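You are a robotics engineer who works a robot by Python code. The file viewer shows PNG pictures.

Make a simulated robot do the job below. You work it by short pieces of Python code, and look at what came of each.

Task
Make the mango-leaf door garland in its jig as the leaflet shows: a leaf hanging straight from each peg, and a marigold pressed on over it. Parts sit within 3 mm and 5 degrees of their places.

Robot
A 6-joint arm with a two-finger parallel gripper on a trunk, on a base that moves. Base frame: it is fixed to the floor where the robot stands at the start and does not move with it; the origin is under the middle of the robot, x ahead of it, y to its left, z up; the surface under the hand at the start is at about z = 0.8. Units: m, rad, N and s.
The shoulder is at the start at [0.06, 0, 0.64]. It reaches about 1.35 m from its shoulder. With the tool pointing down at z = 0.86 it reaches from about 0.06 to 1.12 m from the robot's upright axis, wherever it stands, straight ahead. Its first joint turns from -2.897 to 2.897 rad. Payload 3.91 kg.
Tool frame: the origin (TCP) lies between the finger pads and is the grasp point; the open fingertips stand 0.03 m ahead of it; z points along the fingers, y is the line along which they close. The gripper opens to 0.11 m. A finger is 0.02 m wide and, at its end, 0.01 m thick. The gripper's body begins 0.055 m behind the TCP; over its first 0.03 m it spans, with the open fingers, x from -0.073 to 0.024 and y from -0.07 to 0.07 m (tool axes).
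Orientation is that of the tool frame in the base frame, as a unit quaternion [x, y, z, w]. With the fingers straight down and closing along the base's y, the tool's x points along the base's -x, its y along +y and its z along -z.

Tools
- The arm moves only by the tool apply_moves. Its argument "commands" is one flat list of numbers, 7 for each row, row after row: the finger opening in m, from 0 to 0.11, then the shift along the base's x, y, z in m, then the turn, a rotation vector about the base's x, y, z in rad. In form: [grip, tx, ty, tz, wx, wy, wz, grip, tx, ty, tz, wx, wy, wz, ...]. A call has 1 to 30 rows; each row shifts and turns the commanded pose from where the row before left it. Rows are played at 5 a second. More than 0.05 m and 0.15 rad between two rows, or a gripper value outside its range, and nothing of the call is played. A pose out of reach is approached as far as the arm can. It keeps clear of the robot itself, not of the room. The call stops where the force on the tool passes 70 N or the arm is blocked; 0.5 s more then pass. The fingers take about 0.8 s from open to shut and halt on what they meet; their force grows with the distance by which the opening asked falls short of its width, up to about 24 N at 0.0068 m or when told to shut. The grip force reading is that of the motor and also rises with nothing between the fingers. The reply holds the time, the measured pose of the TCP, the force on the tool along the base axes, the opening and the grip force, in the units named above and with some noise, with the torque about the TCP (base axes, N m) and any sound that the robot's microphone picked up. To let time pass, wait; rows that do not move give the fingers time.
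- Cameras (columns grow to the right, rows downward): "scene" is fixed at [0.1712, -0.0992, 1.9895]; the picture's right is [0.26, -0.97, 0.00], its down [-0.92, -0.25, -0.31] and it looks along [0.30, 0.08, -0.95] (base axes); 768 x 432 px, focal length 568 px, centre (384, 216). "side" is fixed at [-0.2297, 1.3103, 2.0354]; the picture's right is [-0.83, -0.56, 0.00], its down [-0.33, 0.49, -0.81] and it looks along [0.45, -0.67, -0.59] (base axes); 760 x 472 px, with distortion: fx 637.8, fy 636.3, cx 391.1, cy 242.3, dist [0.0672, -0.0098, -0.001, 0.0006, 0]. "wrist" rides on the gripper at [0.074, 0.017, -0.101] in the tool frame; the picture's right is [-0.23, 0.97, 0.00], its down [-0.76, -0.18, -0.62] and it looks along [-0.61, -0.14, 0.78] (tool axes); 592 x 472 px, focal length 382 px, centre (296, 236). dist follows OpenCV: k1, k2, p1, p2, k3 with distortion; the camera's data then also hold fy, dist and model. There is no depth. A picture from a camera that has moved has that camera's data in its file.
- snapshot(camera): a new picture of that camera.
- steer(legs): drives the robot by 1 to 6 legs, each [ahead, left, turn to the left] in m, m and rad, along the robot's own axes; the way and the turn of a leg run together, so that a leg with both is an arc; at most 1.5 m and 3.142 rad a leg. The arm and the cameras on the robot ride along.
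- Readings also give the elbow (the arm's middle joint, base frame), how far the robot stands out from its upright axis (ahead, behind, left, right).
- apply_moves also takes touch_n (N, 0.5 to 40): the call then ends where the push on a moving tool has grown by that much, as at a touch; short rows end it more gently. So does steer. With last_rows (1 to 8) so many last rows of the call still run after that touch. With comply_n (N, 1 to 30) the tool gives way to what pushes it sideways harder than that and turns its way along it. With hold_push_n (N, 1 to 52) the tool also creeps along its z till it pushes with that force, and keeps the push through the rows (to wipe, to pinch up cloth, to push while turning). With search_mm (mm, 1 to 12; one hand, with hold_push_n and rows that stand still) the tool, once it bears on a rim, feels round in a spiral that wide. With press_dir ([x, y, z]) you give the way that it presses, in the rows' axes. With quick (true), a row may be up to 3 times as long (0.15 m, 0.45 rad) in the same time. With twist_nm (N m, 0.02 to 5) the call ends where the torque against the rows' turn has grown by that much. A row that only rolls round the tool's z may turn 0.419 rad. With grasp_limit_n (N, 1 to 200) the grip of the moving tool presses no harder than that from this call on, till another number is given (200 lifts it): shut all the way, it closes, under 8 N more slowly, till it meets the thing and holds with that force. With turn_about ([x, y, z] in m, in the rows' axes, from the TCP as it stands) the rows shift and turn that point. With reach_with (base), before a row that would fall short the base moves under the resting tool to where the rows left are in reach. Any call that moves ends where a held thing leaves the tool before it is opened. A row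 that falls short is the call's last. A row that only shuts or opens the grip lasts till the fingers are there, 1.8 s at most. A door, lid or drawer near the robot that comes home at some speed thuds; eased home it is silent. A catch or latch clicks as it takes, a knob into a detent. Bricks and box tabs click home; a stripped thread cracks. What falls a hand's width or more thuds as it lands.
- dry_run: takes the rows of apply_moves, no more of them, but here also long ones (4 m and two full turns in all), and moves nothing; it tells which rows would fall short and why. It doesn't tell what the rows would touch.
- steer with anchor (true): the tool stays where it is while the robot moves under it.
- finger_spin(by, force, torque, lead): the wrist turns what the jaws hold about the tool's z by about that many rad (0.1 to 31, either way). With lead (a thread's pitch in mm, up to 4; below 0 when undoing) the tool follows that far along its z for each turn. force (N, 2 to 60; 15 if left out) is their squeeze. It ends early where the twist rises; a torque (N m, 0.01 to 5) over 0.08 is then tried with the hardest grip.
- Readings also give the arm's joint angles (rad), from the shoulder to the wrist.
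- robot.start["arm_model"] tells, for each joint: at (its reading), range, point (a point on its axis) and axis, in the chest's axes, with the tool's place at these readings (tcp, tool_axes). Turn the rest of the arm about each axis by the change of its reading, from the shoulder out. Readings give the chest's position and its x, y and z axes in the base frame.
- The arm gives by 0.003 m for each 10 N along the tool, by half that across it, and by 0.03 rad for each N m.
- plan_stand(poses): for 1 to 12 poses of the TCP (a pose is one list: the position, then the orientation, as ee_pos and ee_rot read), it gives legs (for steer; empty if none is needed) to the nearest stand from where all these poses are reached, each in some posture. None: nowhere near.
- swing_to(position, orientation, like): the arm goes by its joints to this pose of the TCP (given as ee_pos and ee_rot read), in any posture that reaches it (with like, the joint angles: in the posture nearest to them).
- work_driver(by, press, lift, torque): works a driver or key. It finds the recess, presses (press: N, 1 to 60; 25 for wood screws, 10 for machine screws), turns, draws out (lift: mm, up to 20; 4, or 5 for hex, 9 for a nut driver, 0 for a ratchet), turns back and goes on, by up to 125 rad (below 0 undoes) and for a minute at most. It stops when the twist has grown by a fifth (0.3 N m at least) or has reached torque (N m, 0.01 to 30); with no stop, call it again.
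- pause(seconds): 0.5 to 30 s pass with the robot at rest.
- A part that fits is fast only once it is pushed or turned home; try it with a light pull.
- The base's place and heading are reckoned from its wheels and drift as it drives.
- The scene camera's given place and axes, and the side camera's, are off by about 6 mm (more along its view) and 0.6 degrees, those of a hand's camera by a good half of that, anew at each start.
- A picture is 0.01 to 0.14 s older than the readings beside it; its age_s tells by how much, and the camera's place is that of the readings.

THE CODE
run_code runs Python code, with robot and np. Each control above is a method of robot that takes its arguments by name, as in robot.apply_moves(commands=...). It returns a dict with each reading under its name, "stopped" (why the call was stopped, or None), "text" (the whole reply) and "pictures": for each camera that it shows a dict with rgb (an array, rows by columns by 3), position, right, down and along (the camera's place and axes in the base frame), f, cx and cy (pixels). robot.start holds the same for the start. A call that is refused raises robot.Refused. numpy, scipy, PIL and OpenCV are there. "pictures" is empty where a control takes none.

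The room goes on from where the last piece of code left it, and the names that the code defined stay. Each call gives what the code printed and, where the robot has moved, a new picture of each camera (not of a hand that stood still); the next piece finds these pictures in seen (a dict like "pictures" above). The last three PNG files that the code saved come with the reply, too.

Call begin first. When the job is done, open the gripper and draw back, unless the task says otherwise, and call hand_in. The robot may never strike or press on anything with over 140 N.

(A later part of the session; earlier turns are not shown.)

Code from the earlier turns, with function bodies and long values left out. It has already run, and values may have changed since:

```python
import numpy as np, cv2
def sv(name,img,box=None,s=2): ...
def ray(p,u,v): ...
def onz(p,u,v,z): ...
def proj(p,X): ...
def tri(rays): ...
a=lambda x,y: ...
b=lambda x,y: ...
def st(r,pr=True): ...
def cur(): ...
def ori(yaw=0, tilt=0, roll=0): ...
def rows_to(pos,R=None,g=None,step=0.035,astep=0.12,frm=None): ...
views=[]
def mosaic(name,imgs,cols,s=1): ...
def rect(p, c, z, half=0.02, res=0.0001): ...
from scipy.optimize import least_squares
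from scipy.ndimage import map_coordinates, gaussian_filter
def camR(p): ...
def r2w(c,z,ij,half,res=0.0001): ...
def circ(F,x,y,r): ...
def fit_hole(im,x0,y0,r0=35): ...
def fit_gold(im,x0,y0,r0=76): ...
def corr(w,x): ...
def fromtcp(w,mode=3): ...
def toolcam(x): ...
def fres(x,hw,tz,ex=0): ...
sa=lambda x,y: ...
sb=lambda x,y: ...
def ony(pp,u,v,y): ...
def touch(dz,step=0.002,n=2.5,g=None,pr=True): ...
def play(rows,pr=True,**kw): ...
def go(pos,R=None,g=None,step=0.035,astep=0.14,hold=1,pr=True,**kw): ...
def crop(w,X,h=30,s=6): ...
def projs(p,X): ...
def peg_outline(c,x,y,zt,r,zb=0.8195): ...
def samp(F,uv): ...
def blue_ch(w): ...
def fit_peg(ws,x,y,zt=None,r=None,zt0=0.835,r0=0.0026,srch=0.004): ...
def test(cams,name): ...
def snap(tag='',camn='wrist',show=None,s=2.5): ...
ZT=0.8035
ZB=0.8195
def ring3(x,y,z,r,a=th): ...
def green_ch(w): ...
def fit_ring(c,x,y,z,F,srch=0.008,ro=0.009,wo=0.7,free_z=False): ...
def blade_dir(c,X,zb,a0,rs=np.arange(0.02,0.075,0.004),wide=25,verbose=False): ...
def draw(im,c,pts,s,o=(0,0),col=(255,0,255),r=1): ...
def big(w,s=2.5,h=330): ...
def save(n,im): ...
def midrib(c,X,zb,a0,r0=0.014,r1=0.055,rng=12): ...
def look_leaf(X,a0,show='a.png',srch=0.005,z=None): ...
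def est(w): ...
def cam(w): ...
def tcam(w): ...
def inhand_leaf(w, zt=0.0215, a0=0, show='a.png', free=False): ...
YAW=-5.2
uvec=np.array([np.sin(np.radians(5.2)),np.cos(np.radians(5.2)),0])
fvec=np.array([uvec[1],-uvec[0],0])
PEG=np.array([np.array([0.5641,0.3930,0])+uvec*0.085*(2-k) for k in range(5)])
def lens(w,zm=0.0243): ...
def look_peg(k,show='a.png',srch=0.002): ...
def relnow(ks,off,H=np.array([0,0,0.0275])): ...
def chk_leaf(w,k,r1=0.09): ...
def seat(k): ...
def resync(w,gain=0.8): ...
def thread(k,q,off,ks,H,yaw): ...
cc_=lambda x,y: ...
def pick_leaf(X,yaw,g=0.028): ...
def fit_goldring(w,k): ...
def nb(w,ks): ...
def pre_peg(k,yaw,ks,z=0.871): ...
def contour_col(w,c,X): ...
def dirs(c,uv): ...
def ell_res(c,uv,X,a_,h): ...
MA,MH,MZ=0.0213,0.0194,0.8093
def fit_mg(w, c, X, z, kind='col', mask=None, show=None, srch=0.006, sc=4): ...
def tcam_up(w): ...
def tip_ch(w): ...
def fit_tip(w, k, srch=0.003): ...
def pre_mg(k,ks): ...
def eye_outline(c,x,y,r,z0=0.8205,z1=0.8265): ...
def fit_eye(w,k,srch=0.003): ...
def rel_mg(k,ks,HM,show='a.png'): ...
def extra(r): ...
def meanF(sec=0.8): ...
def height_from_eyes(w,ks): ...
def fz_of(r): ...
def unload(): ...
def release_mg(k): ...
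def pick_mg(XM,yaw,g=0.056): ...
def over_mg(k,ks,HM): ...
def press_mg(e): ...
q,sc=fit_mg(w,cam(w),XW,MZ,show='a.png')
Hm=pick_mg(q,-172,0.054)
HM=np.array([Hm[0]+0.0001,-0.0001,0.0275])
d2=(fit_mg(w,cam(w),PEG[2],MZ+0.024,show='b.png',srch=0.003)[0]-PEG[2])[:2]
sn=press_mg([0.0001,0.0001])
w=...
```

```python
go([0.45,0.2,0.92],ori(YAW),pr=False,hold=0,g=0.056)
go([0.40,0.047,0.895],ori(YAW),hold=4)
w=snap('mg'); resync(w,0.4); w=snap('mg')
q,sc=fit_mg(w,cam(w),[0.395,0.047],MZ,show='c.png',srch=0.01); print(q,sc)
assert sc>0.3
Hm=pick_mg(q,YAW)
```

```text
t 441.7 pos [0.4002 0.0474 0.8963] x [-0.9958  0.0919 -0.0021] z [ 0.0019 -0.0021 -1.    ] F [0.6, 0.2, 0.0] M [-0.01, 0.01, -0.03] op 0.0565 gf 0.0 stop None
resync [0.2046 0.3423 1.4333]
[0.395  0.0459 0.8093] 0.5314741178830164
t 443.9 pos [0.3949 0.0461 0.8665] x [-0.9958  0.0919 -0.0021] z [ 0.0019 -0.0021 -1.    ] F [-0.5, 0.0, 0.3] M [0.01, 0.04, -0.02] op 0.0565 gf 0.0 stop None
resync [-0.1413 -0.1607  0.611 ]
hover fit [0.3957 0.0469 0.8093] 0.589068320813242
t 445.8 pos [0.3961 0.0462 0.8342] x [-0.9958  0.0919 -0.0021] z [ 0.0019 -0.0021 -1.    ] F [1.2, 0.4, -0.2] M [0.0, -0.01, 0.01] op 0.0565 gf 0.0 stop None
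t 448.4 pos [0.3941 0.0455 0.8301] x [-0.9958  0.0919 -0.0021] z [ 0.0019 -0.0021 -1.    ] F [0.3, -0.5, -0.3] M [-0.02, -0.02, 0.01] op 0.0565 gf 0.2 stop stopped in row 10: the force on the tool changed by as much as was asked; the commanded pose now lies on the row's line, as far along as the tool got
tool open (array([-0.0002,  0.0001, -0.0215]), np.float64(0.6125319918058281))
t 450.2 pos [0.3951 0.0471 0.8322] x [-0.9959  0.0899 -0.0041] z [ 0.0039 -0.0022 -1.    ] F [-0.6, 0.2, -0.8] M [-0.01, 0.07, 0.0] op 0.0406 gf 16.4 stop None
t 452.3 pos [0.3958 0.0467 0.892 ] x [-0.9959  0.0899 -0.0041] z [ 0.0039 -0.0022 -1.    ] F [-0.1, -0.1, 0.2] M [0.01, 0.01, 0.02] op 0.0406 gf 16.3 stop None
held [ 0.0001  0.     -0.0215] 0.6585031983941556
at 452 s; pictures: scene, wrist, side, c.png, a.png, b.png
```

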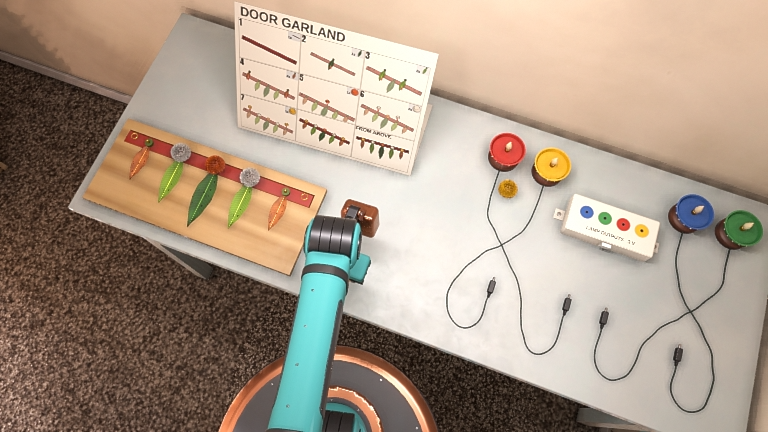

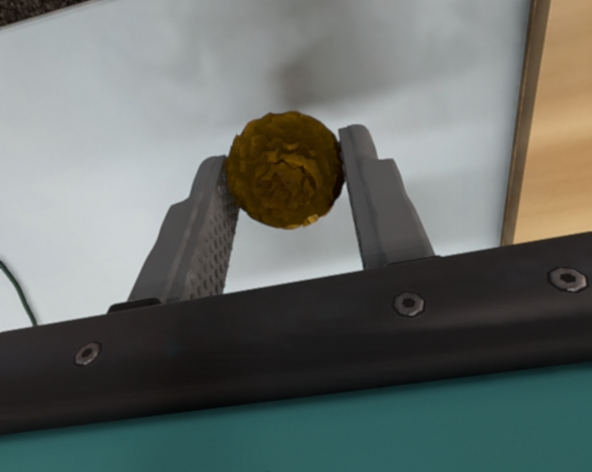

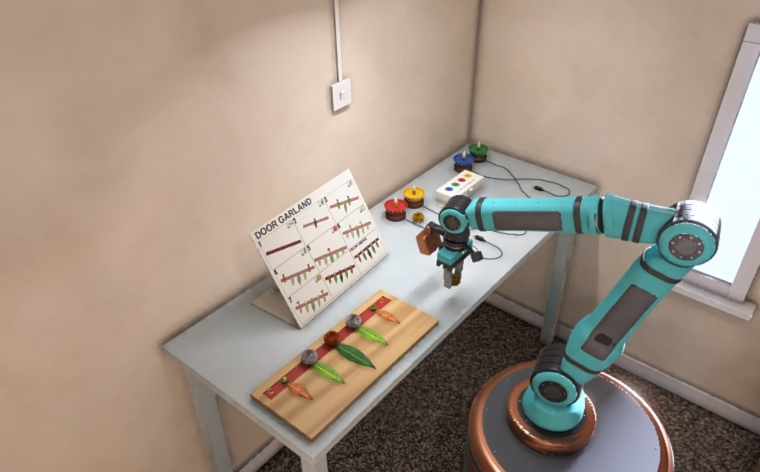

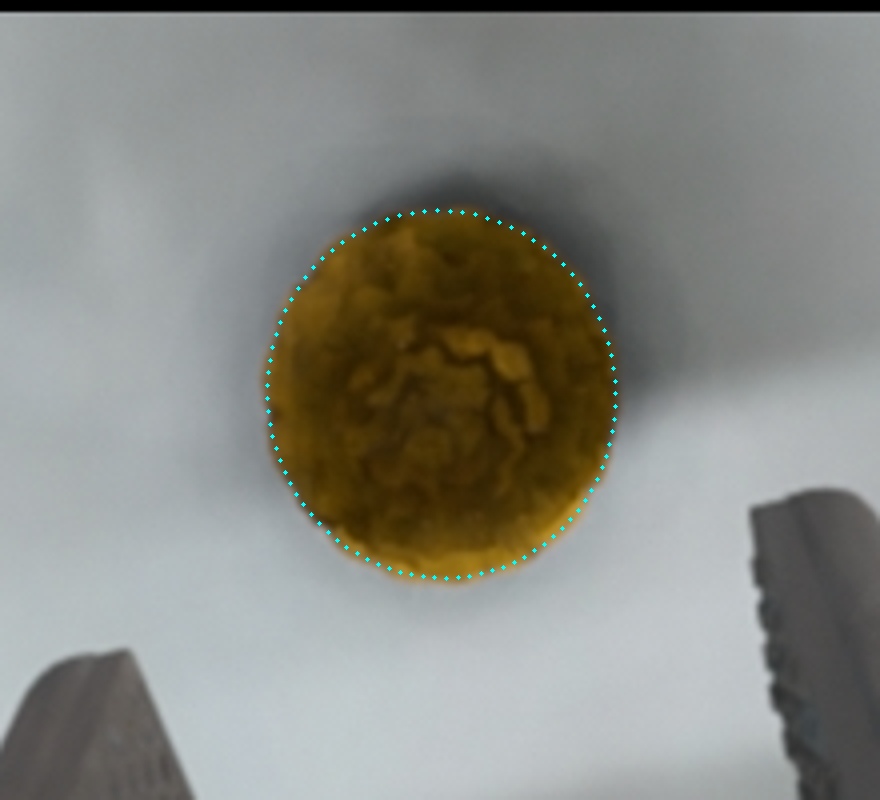

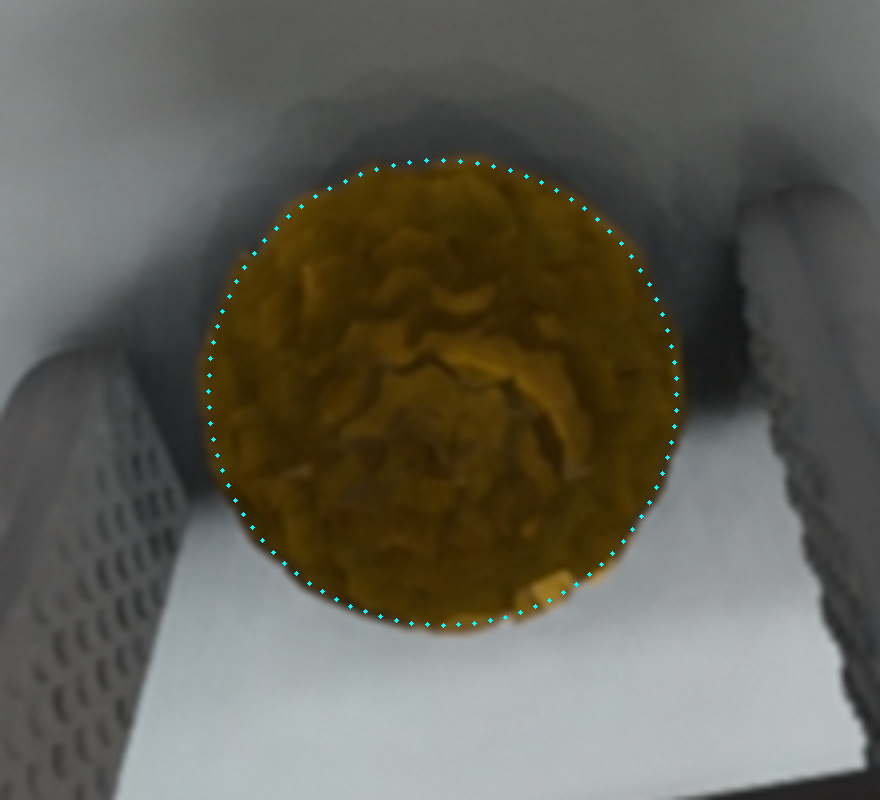

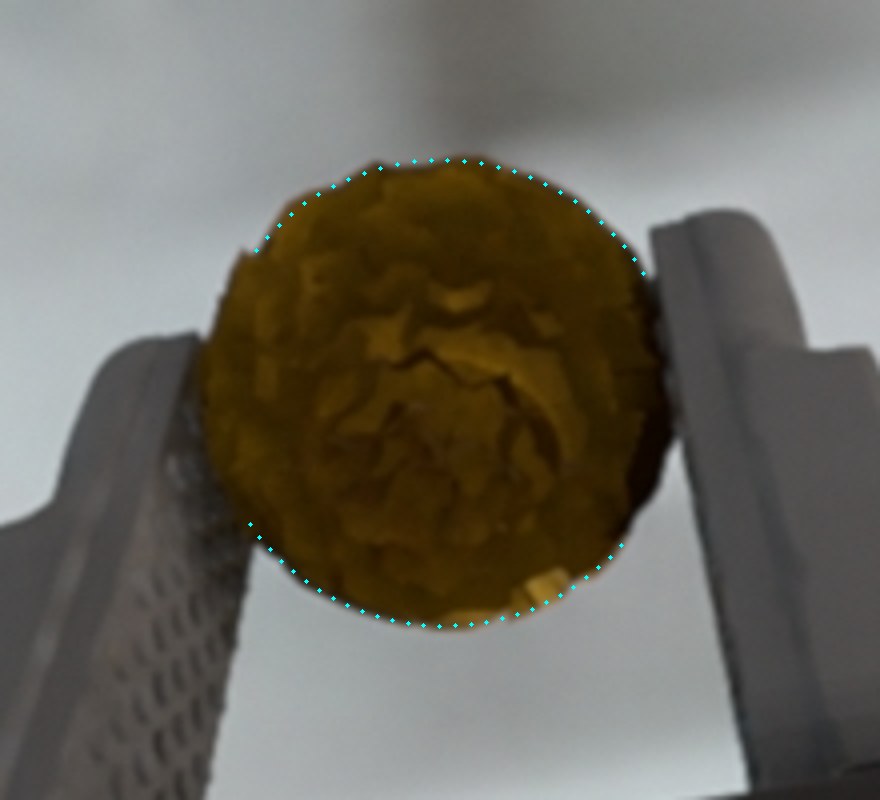

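```python
def band_rel(w,k,HM):
    c=cam(w); p,Rm=est(w); S_=p+Rm@HM
    im=w['rgb'].astype(float); F=gaussian_filter(im[...,1],0.5)
    ss=np.r_[np.arange(-0.055,-0.028,0.001),np.arange(0.028,0.055,0.001)]
    offs=np.arange(-0.022,-0.008,0.0001)
    prof=np.array([np.mean(samp(F,projs(c,PEG[k]+[0,0,0.8195]+ss[:,None]*uvec+o*fvec))) for o in offs])
    g=np.gradient(gaussian_filter(prof,2)); o=offs[np.argmin(g)]
    a,off,s2,L=midrib(c,PEG[k],ZB+0.0025,174.8,r0=0.026,r1=0.06,rng=3)
    P0=L[0]-0.026*np.array([np.cos(np.radians(a)),np.sin(np.radians(a)),0])
    return np.array([((PEG[k]-S_)@fvec+o),(P0-S_)@uvec])*1e3,a
als=[i for i,v in enumerate(views) if v['tag']=='al' and v['op']>0.03]
for i in als:
    v=views[i]; k=int(np.argmin(np.abs(PEG[:,1]-v['tcp'][0][1]))); print(i,k,band_rel(v,k,np.array([{2:0,1:0.0007,3:-0.0002}[k],-0.0001,0.0275])))
HM=np.array([Hm[0],-0.0001,0.0275])
go([0.50,0.2,0.915],ori(YAW),pr=False,hold=0)
t=PEG[0]+[0,0.0008,0]
go([t[0],t[1],0.91],ori(YAW),pr=False)
go([t[0],t[1],0.869],ori(YAW),step=0.008,hold=5)
resync(snap('s'),0.3); e,w=rel_mg(0,['g0'],HM); print(band_rel(w,0,HM))
```

```text
85 2 (array([-16.9896,   0.4576]), np.float64(175.19102982562202))
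99 1 (array([-17.4059,   1.8266]), np.float64(175.2306164949726))
100 1 (array([-16.985 ,   0.3553]), np.float64(175.37175664731103))
112 3 (array([-16.3345,   1.1425]), np.float64(175.04113094385718))
113 3 (array([-15.7814,  -0.4212]), np.float64(174.96656548611946))
t 459.8 pos [0.5796 0.5638 0.8686] x [-0.9959  0.0899 -0.0041] z [ 0.0039 -0.0022 -1.    ] F [-0.1, 0.7, 0.0] M [-0.01, -0.02, -0.01] op 0.0406 gf 16.7 stop None
resync [-0.3066  0.5234 -0.1938]
gold [0.6039 1.273 ] 6.736178844608154
peg - socket (mm) [0.9172 0.3423]
(array([-15.2037,   1.1235]), np.float64(174.81463493272753))
at 460 s; pictures: scene, wrist, side
```

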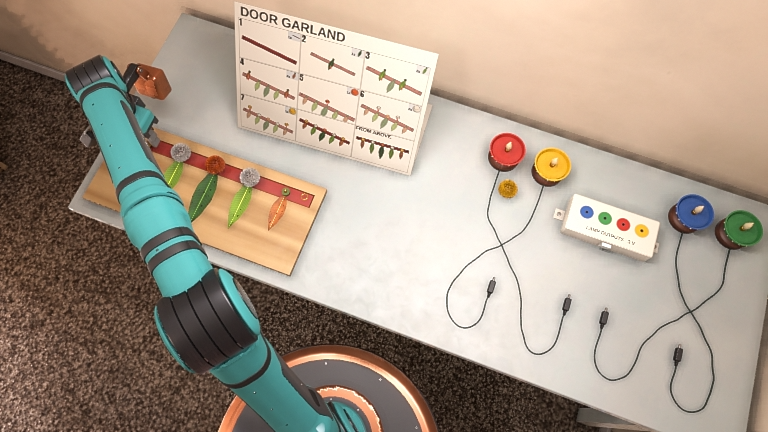

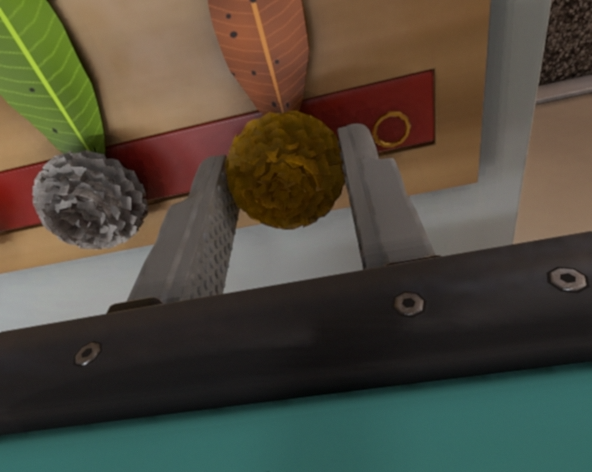

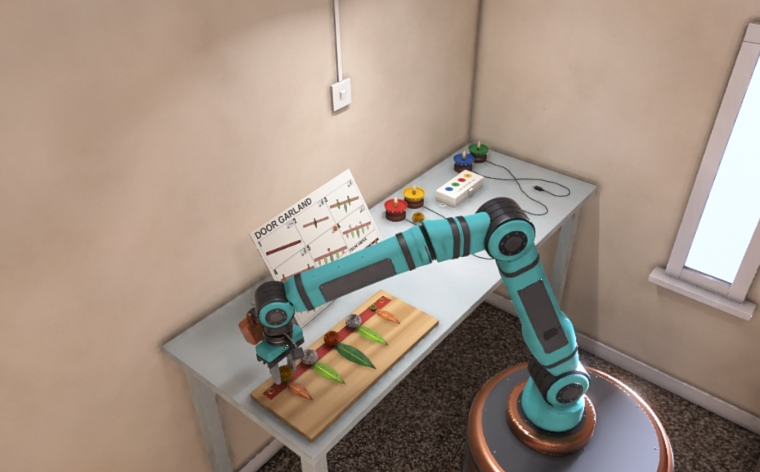

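```python
REF=np.array([-16.6,0.2])
def err_band(w,k,HM):
    d=(band_rel(w,k,HM)[0]-REF)*1e-3; return (d[0]*fvec+d[1]*uvec)[:2]
play([[0,0.0011,0.0005,0,0,0,0]]+[[0,0,0,0,0,0,0]]*4,pr=False)
e,w=rel_mg(0,['g0'],HM); e2=err_band(w,0,HM); print(e2*1e3)
e=0.5*(e+e2); assert np.linalg.norm(e)<0.0012
sn=press_mg(e*0.7); print(sn)
if sn: w=release_mg(0)
```

```text
gold [0.0237 0.8169] 6.426751044463658
peg - socket (mm) [-0.1795 -0.3611]
[0.429  0.2508]
t 466.1 pos [0.581  0.5643 0.8563] x [-0.9959  0.0899 -0.0023] z [ 0.0017 -0.0061 -1.    ] F [-0.3, 0.1, 1.1] M [-0.11, -0.02, -0.03] op 0.0406 gf 16.3 stop stopped in row 21: the force on the tool changed by as much as was asked; the commanded pose now lies on the row's line, as far along as the tool got
['heard: snap', "stopped in row 21: the force on the tool changed by as much as was asked; the commanded pose now lies on the row's line, as far along as the tool got"]
t 468.6 pos [0.581  0.5645 0.8563] x [-0.9959  0.0899 -0.0023] z [ 0.0017 -0.0061 -1.    ] F [0.7, -2.9, 0.1] M [-0.11, 0.03, -0.07] op 0.0406 gf 16.9 stop stopped in row 10: the force on the tool changed by as much as was asked; the commanded pose now lies on the row's line, as far along as the tool got
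["stopped in row 10: the force on the tool changed by as much as was asked; the commanded pose now lies on the row's line, as far along as the tool got"]
   z 0.8563 ['mean force: [0.32, -2.48, 0.27]']
True
t 470.5 pos [0.5811 0.5646 0.856 ] x [-0.9959  0.0899 -0.0039] z [ 0.0041  0.0018 -1.    ] F [0.2, 1.1, 0.0] M [-0.03, 0.01, 0.03] op 0.056 gf 0.1 stop None
t 473.6 pos [0.5395 0.5655 0.9134] x [-0.996   0.0899 -0.0002] z [-0.0002 -0.004  -1.    ] F [-0.1, -0.4, -0.3] M [0.01, -0.01, 0.0] op 0.11 gf 0.1 stop None
resync [-0.8476 -0.4339 -0.824 ]
leaf dev -0.14166381802343153 (np.float64(-0.889778346817527), np.float64(36.02573401423312))
at 474 s; pictures: scene, wrist, side, a.png, b.png
```

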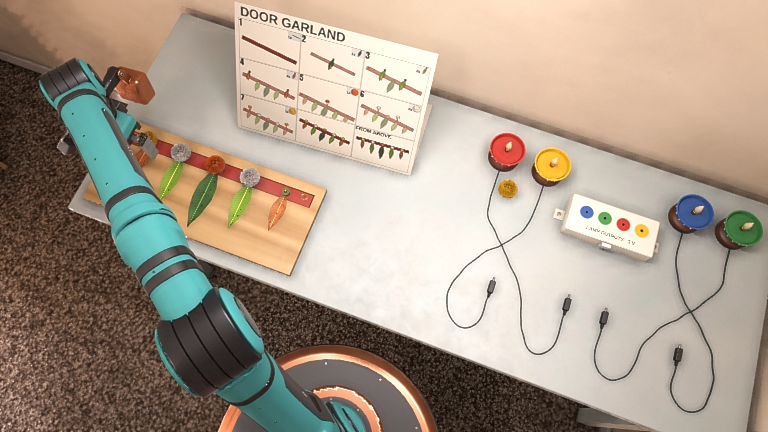

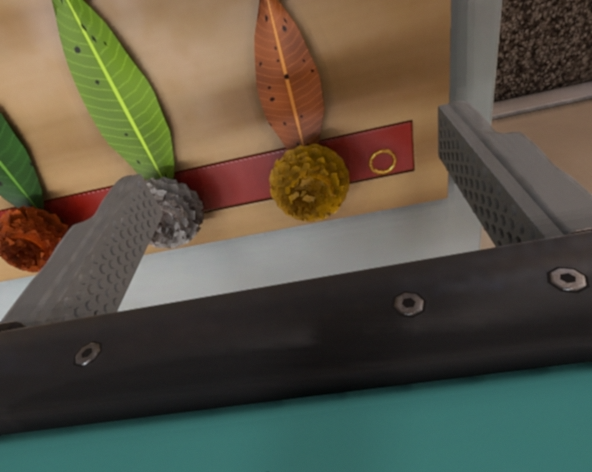

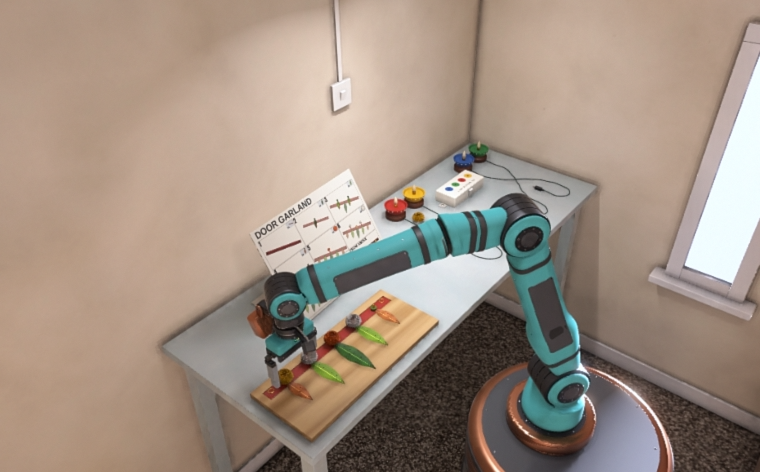

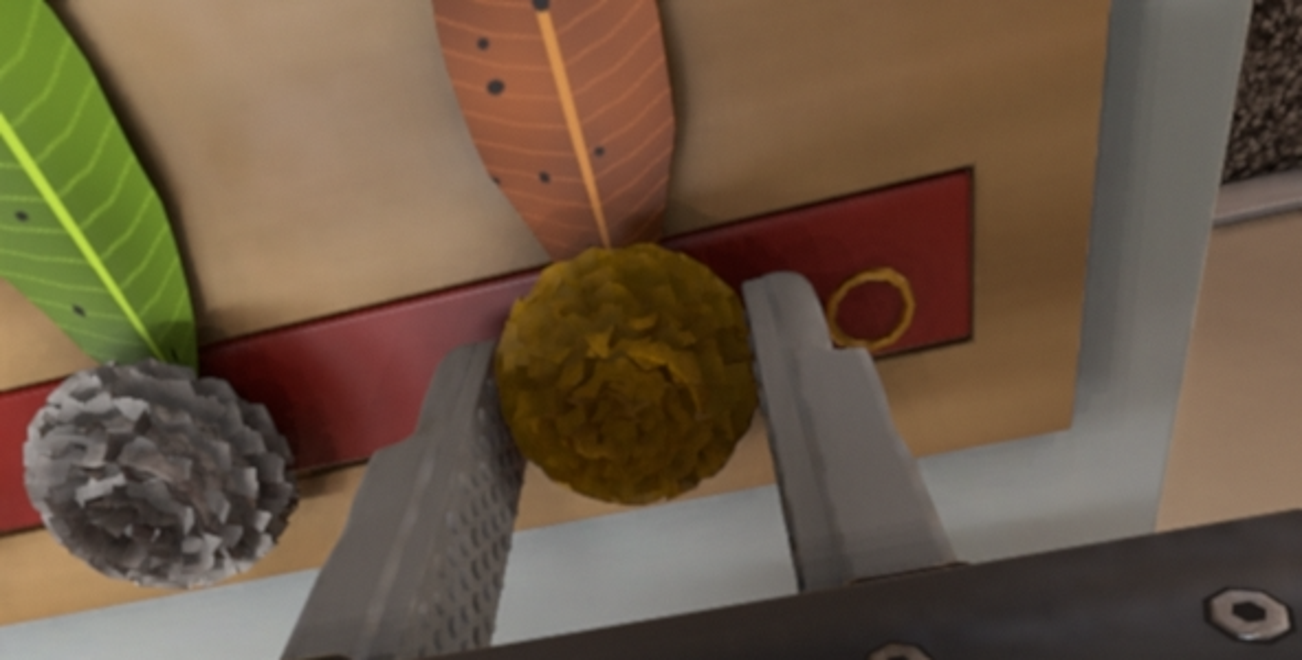

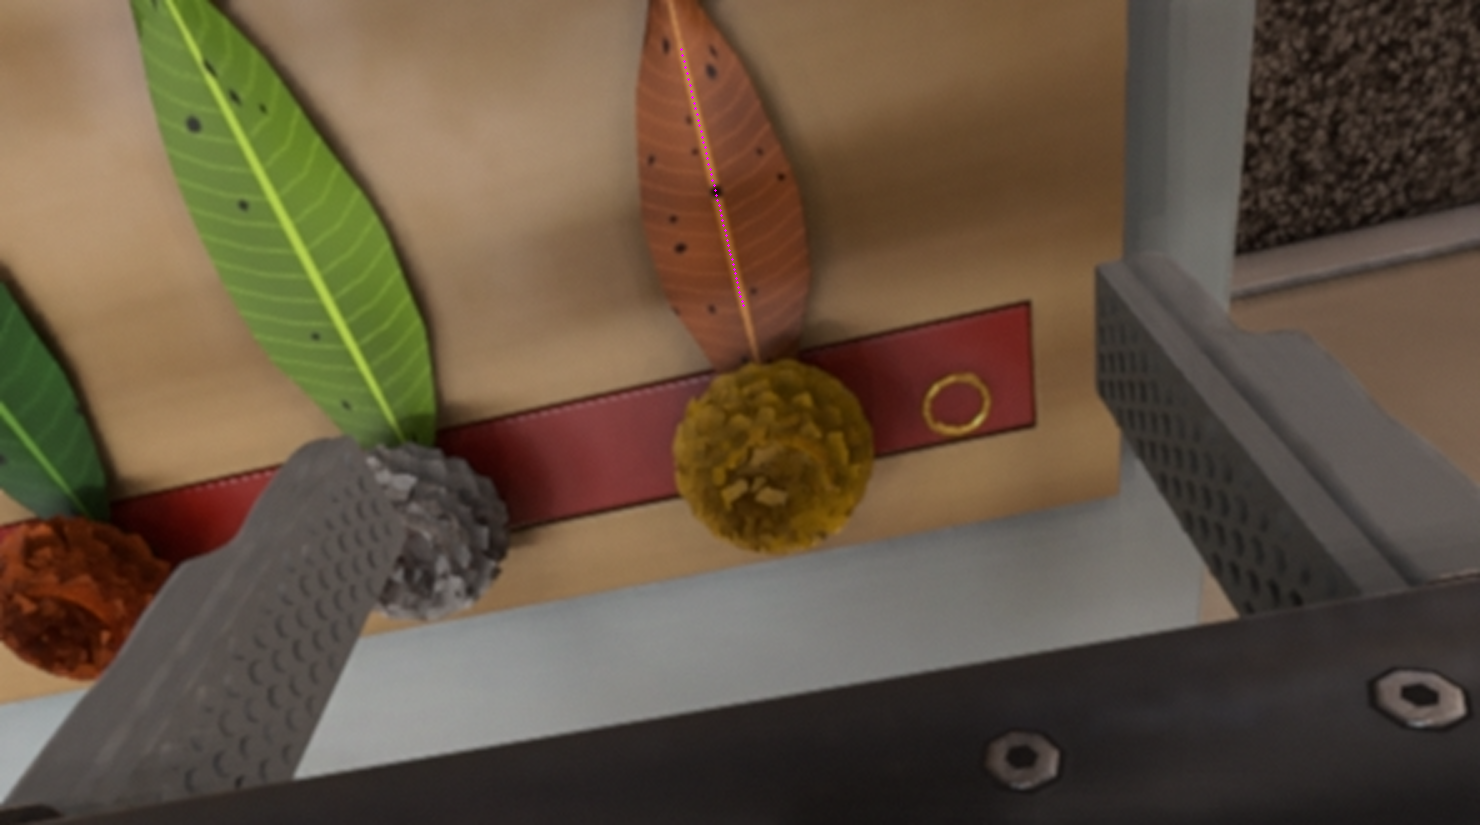

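```python
go([0.50,0.45,0.935],ori(YAW),pr=False,hold=0)
go([0.53,-0.18,0.94],ori(-30),step=0.045,pr=False,hold=0,g=0.054)
go([0.60,-0.25,0.94],ori(-112),pr=False,hold=0)
go([0.69,-0.25,0.935],ori(-112),hold=4)
w=snap('mg'); resync(w,0.4); w=snap('mg'); wY1=w
q,sc=fit_mg(w,cam(w),[0.692,-0.25],MZ,srch=0.01); print(q,sc)
go([0.715,-0.245,0.935],ori(-165),hold=4); wY2=snap('mg')
q2,sc=fit_mg(wY2,cam(wY2),q,MZ,srch=0.004); print(q2,sc)
mosaic('a.png',[wY1['rgb'][:300],wY2['rgb'][:300]],1,2.2)
I=rect(cam(wY1),q,ZT+0.002,0.08,0.0002)
def foot(I,yaw,g):
    Rm=ori(yaw).as_matrix()
    for s in(-1,1):
        pts=[Rm@np.array([x,s*y,0]) for x,y in[(-0.01,g/2),(0.01,g/2),(0.01,g/2+0.01),(-0.01,g/2+0.01)]]
        cv2.polylines(I,[np.array([[400-p[1]/0.0002,400-p[0]/0.0002] for p in pts],np.int32)],True,(0,0,255),2)
foot(I,-110,0.052); save('b.png',I)
```

```text
t 483.9 pos [ 0.6907 -0.2505  0.9345] x [ 0.3707  0.9287 -0.0033] z [-0.0033 -0.0022 -1.    ] F [0.0, -0.6, -0.1] M [-0.01, 0.01, 0.0] op 0.0539 gf 0.0 stop None
resync [ 1.5899  0.1908 -0.2509]
[ 0.6898 -0.2502  0.8093] 0.4509815380663508
t 486.2 pos [ 0.7155 -0.2452  0.9338] x [ 0.9646  0.2637 -0.0074] z [-0.0085  0.0029 -1.    ] F [0.6, 0.2, 0.9] M [-0.01, -0.03, -0.01] op 0.0539 gf 0.1 stop None
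[ 0.6887 -0.2505  0.8093] 0.4357912193247815
at 486 s; pictures: scene, wrist, side, a.png, b.png
```

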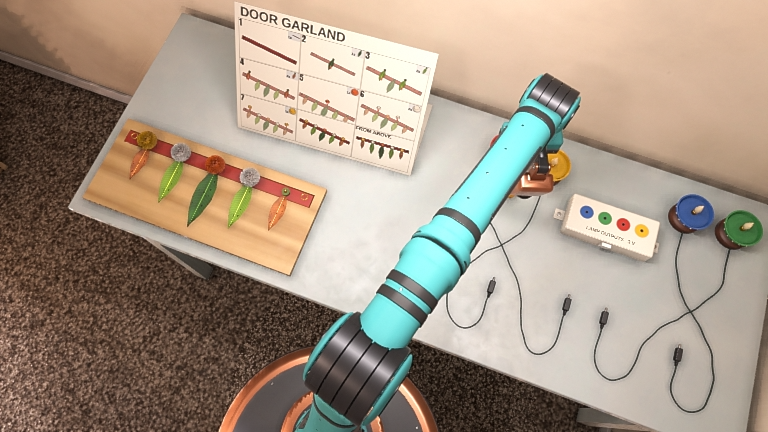

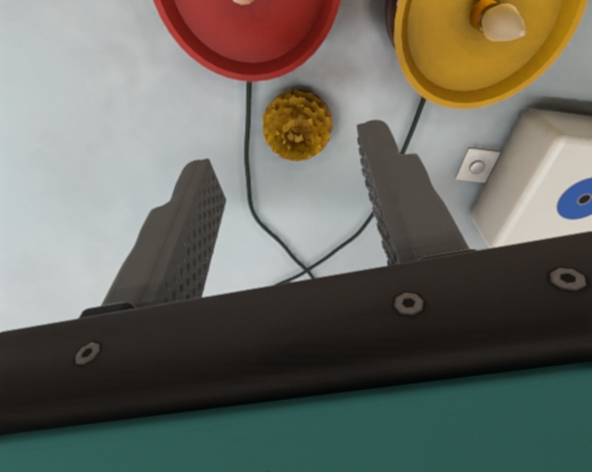

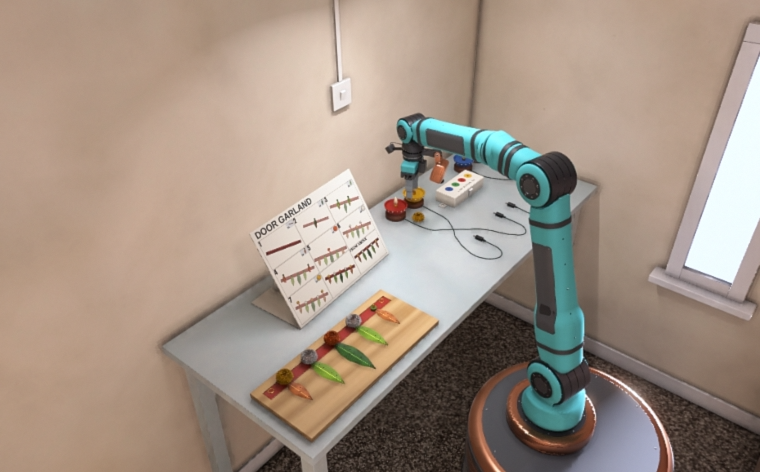

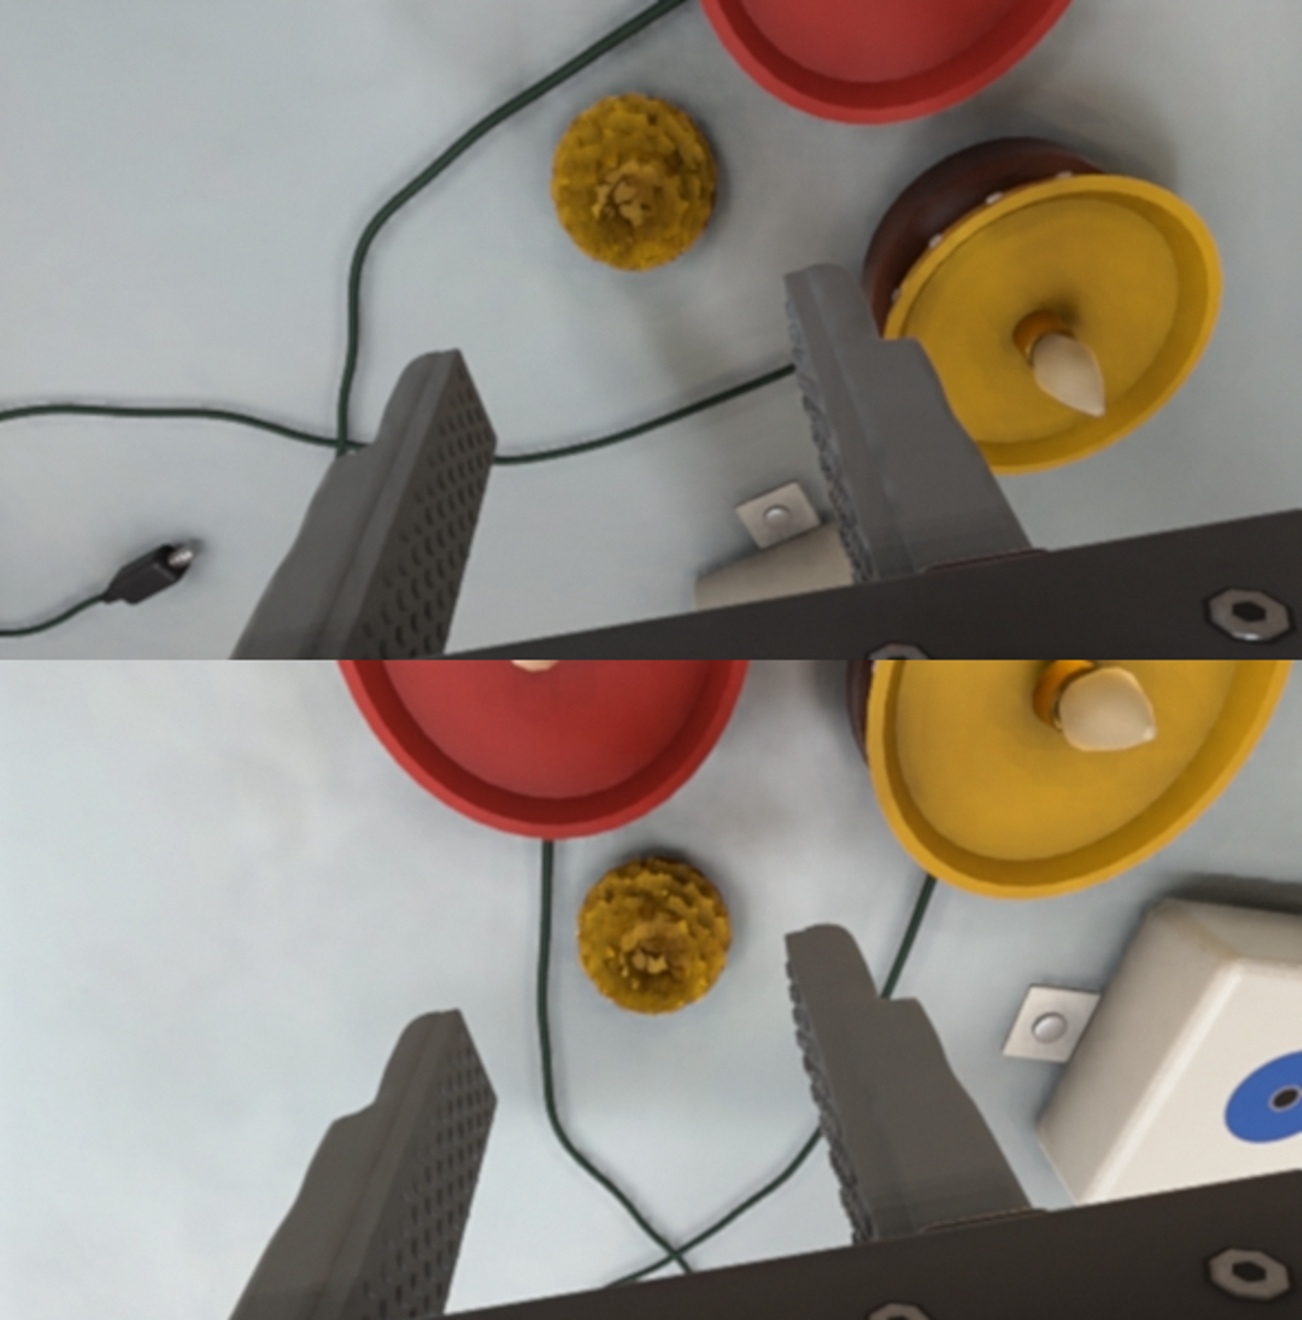

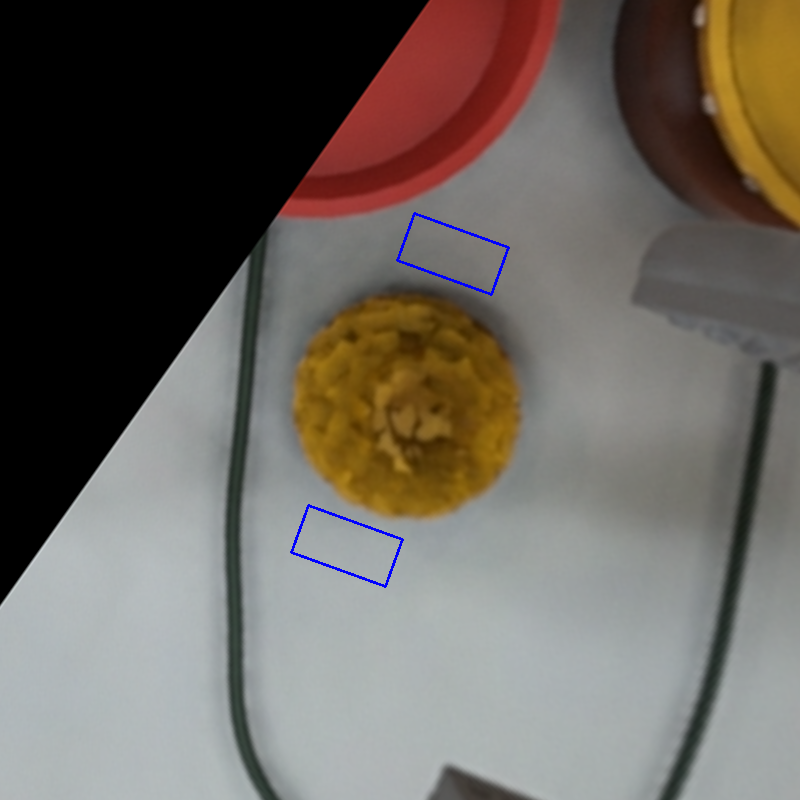

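```python
c1,c2=cam(wY1),cam(wY2)
print('yellow flame tip',tri([ray(c1,1098/2.2,412/2.2),ray(c2,1152/2.2,75/2.2)]))
rr1=np.array([(705,5),(760,72),(820,112),(870,124),(950,108),(1020,62),(1068,5)])/2.2
rr2=np.array([(340,665),(390,755),(470,818),(550,839),(640,812),(710,750),(746,668)],float); rr2[:,1]-=660; rr2/=2.2
def rimres(v): return np.array([np.linalg.norm(onz(c,*u,v[2])[:2]-v[:2])-v[3] for c,U in((c1,rr1),(c2,rr2)) for u in U])
s=least_squares(rimres,[0.767,-0.224,0.86,0.04],x_scale=0.001); print('red rim',s.x,np.abs(s.fun).max())
XY=0.5*(q+q2)
for yaw in(-105,-110,-115,-120,-125):
    Rm=ori(yaw).as_matrix()
    d=Rm.T@(np.r_[s.x[:2],0]-XY*[1,1,0]); dy=Rm.T@(np.array([0.757,-0.327,0])-XY*[1,1,0])
    fin=lambda d:np.hypot(max(abs(d[0])-0.012,0),max(abs(d[1])-(0.026+0.018),0))-s.x[3]
    print(yaw,d[:2],dy[:2],'finger gap red/yellow',round(fin(d),4),round(fin(dy),4),'cord gap',0.0325-0.002-(0.036*abs(Rm[1,1])+0.01*abs(Rm[1,0])))
```

```text
yellow flame tip (array([ 0.7576, -0.3311,  0.8797]), [0.0005075849806284296, 0.0005075849806283993])
red rim [ 0.7675 -0.2262  0.8517  0.0389] 0.0012339162025993902
-105 [0.0435 0.0694] [-0.0565  0.0853] finger gap red/yellow 0.0016 0.0219 cord gap 0.011523256113418569
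-110 [0.0494 0.0653] [-0.0489  0.0899] finger gap red/yellow 0.0042 0.02 cord gap 0.008790348632416844
-115 [0.0549 0.0607] [-0.0409  0.0938] finger gap red/yellow 0.0072 0.0187 cord gap 0.00622266470696832
-120 [0.06   0.0557] [-0.0325  0.097 ] finger gap red/yellow 0.0105 0.018 cord gap 0.0038397459621556176
-125 [0.0646 0.0503] [-0.0239  0.0995] finger gap red/yellow 0.0141 0.0179 cord gap 0.0016597278484724136
at 486 s; pictures: none, as the robot has not moved
```

```python
go([XY[0],XY[1],0.935],ori(-117),g=0.052,pr=False,hold=2)
r=go([XY[0],XY[1],0.885],ori(-117),g=0.052,step=0.008,hold=2)
Hm=pick_mg(XY,-117,0.052)
```

```text
t 489.8 pos [ 0.6906 -0.2507  0.8838] x [ 0.4511  0.8924 -0.0117] z [-0.0054 -0.0103 -0.9999] F [-0.3, 0.1, -0.5] M [-0.02, -0.02, -0.03] op 0.0518 gf 0.0 stop None
t 491.8 pos [ 0.6902 -0.2509  0.8635] x [ 0.4511  0.8924 -0.0117] z [-0.0054 -0.0103 -0.9999] F [0.2, 0.1, 0.0] M [-0.01, -0.03, -0.03] op 0.0518 gf 0.1 stop None
resync [ 1.9543 -1.1885 -1.6465]
hover fit [ 0.6901 -0.2506  0.8093] 0.5176247772113285
t 493.6 pos [ 0.6895 -0.2504  0.8339] x [ 0.4511  0.8924 -0.0117] z [-0.0054 -0.0103 -0.9999] F [0.3, 0.2, -0.1] M [0.01, -0.01, 0.0] op 0.0518 gf 0.0 stop None
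t 496.0 pos [ 0.6899 -0.2512  0.83  ] x [ 0.4511  0.8924 -0.0117] z [-0.0054 -0.0103 -0.9999] F [-1.9, -0.4, 1.2] M [-0.04, 0.01, -0.03] op 0.0518 gf 0.0 stop stopped in row 10: the force on the tool changed by as much as was asked; the commanded pose now lies on the row's line, as far along as the tool got
tool open (array([ 0.0002,  0.0003, -0.0215]), np.float64(0.5026513873382159))
t 498.0 pos [ 0.6896 -0.2507  0.831 ] x [ 0.4511  0.8925 -0.0068] z [-0.0068 -0.0042 -1.    ] F [-0.5, 0.3, 0.3] M [-0.02, -0.01, -0.03] op 0.0407 gf 16.4 stop None
t 500.1 pos [ 0.6895 -0.2499  0.8924] x [ 0.4511  0.8925 -0.0068] z [-0.0068 -0.0042 -1.    ] F [0.1, 0.3, 0.0] M [0.0, -0.02, 0.0] op 0.0407 gf 16.9 stop None
held [-0.0004  0.0002 -0.0215] 0.5534181247251825
at 500 s; pictures: scene, wrist, side, a.png, b.png
```

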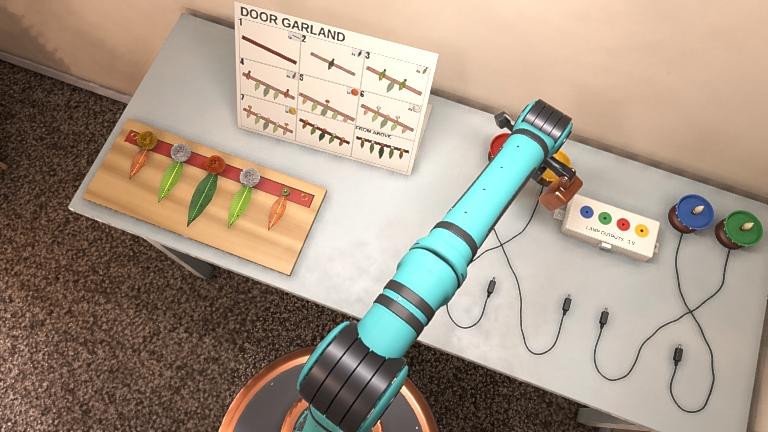

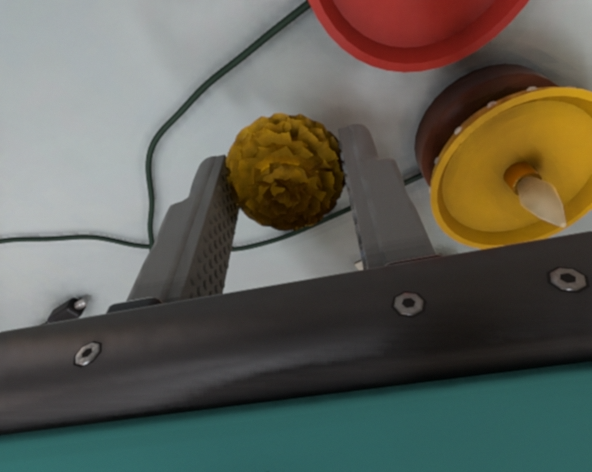

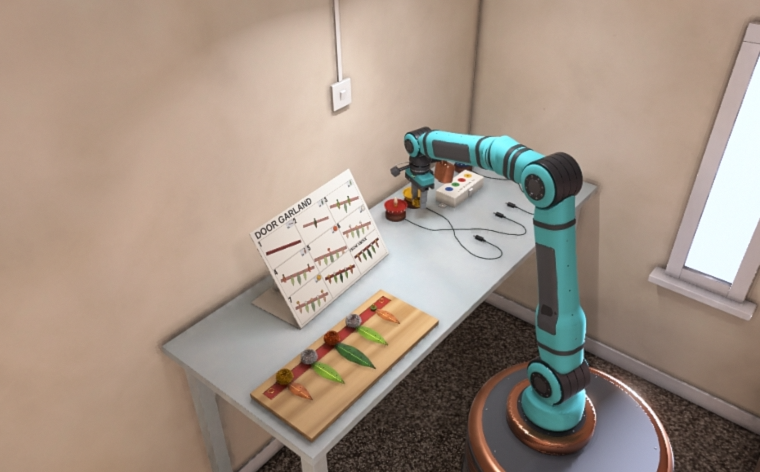

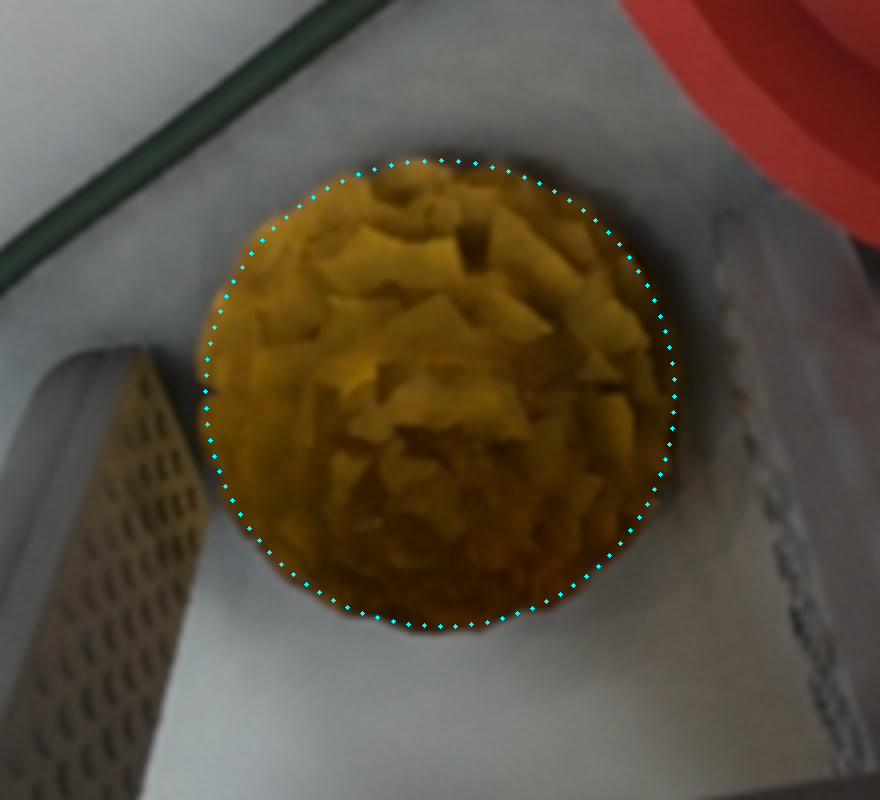

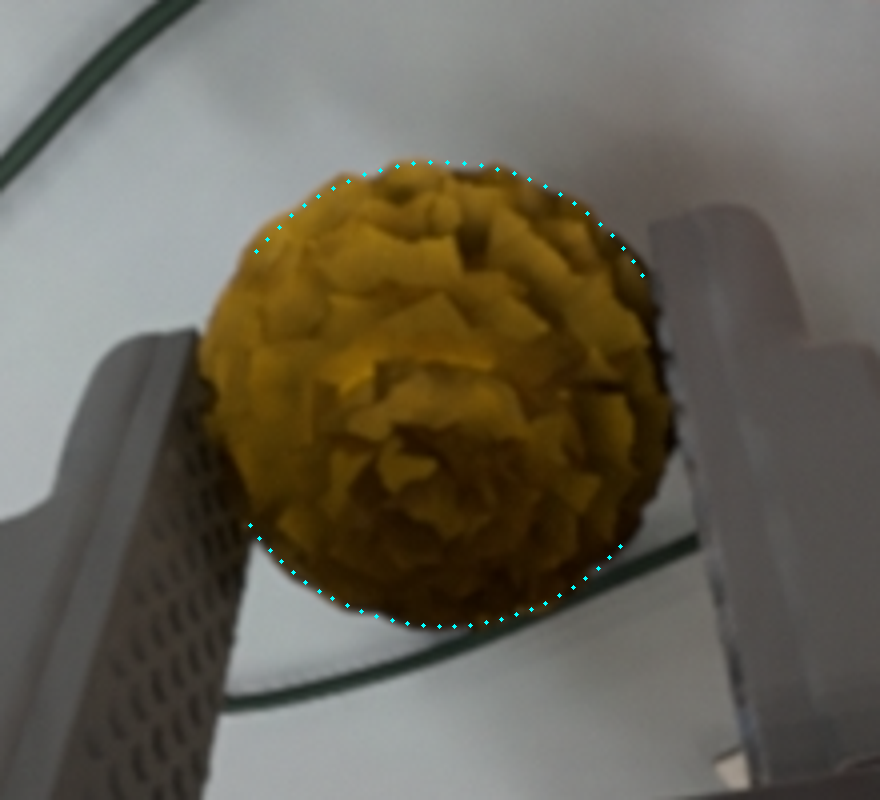

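```python
HM=np.array([Hm[0]+0.0001,-0.0001,0.0275])
go([0.685,-0.25,0.925],pr=False,step=0.015,hold=0)
go([0.56,-0.22,0.93],pr=False,step=0.03,hold=0)
go([0.52,-0.10,0.93],ori(YAW),pr=False,hold=0,astep=0.12)
t=PEG[4]+[-0.0007,0.0008,0]
go([t[0],t[1],0.905],ori(YAW),pr=False)
go([t[0],t[1],0.869],ori(YAW),step=0.008,hold=5)
resync(snap('s'),0.3)
for it in range(3):
    w=snap('al'); e=err_band(w,4,HM); print(e*1e3,band_rel(w,4,HM))
    if np.linalg.norm(e)<0.0008 or np.linalg.norm(e)>0.004: break
    play([[0,*(e*0.8),0,0,0,0]]+[[0,0,0,0,0,0,0]]*4,pr=False)
mosaic('a.png',[views[85]['rgb'][:280],w['rgb'][:280]],1,2.2)
```

```text
t 512.0 pos [0.5465 0.2243 0.8692] x [-0.9959  0.0899 -0.002 ] z [ 0.002  -0.0001 -1.    ] F [0.5, 0.1, 0.2] M [-0.01, -0.04, 0.03] op 0.0407 gf 17.0 stop None
resync [-1.9781 -0.4521 -0.2797]
[1.5993 1.32  ] (array([-15.127 ,   1.6595]), np.float64(174.615432309923))
[-0.0541  0.4679] (array([-16.6962,   0.6611]), np.float64(174.7651024551614))
at 513 s; pictures: scene, wrist, side, a.png
```

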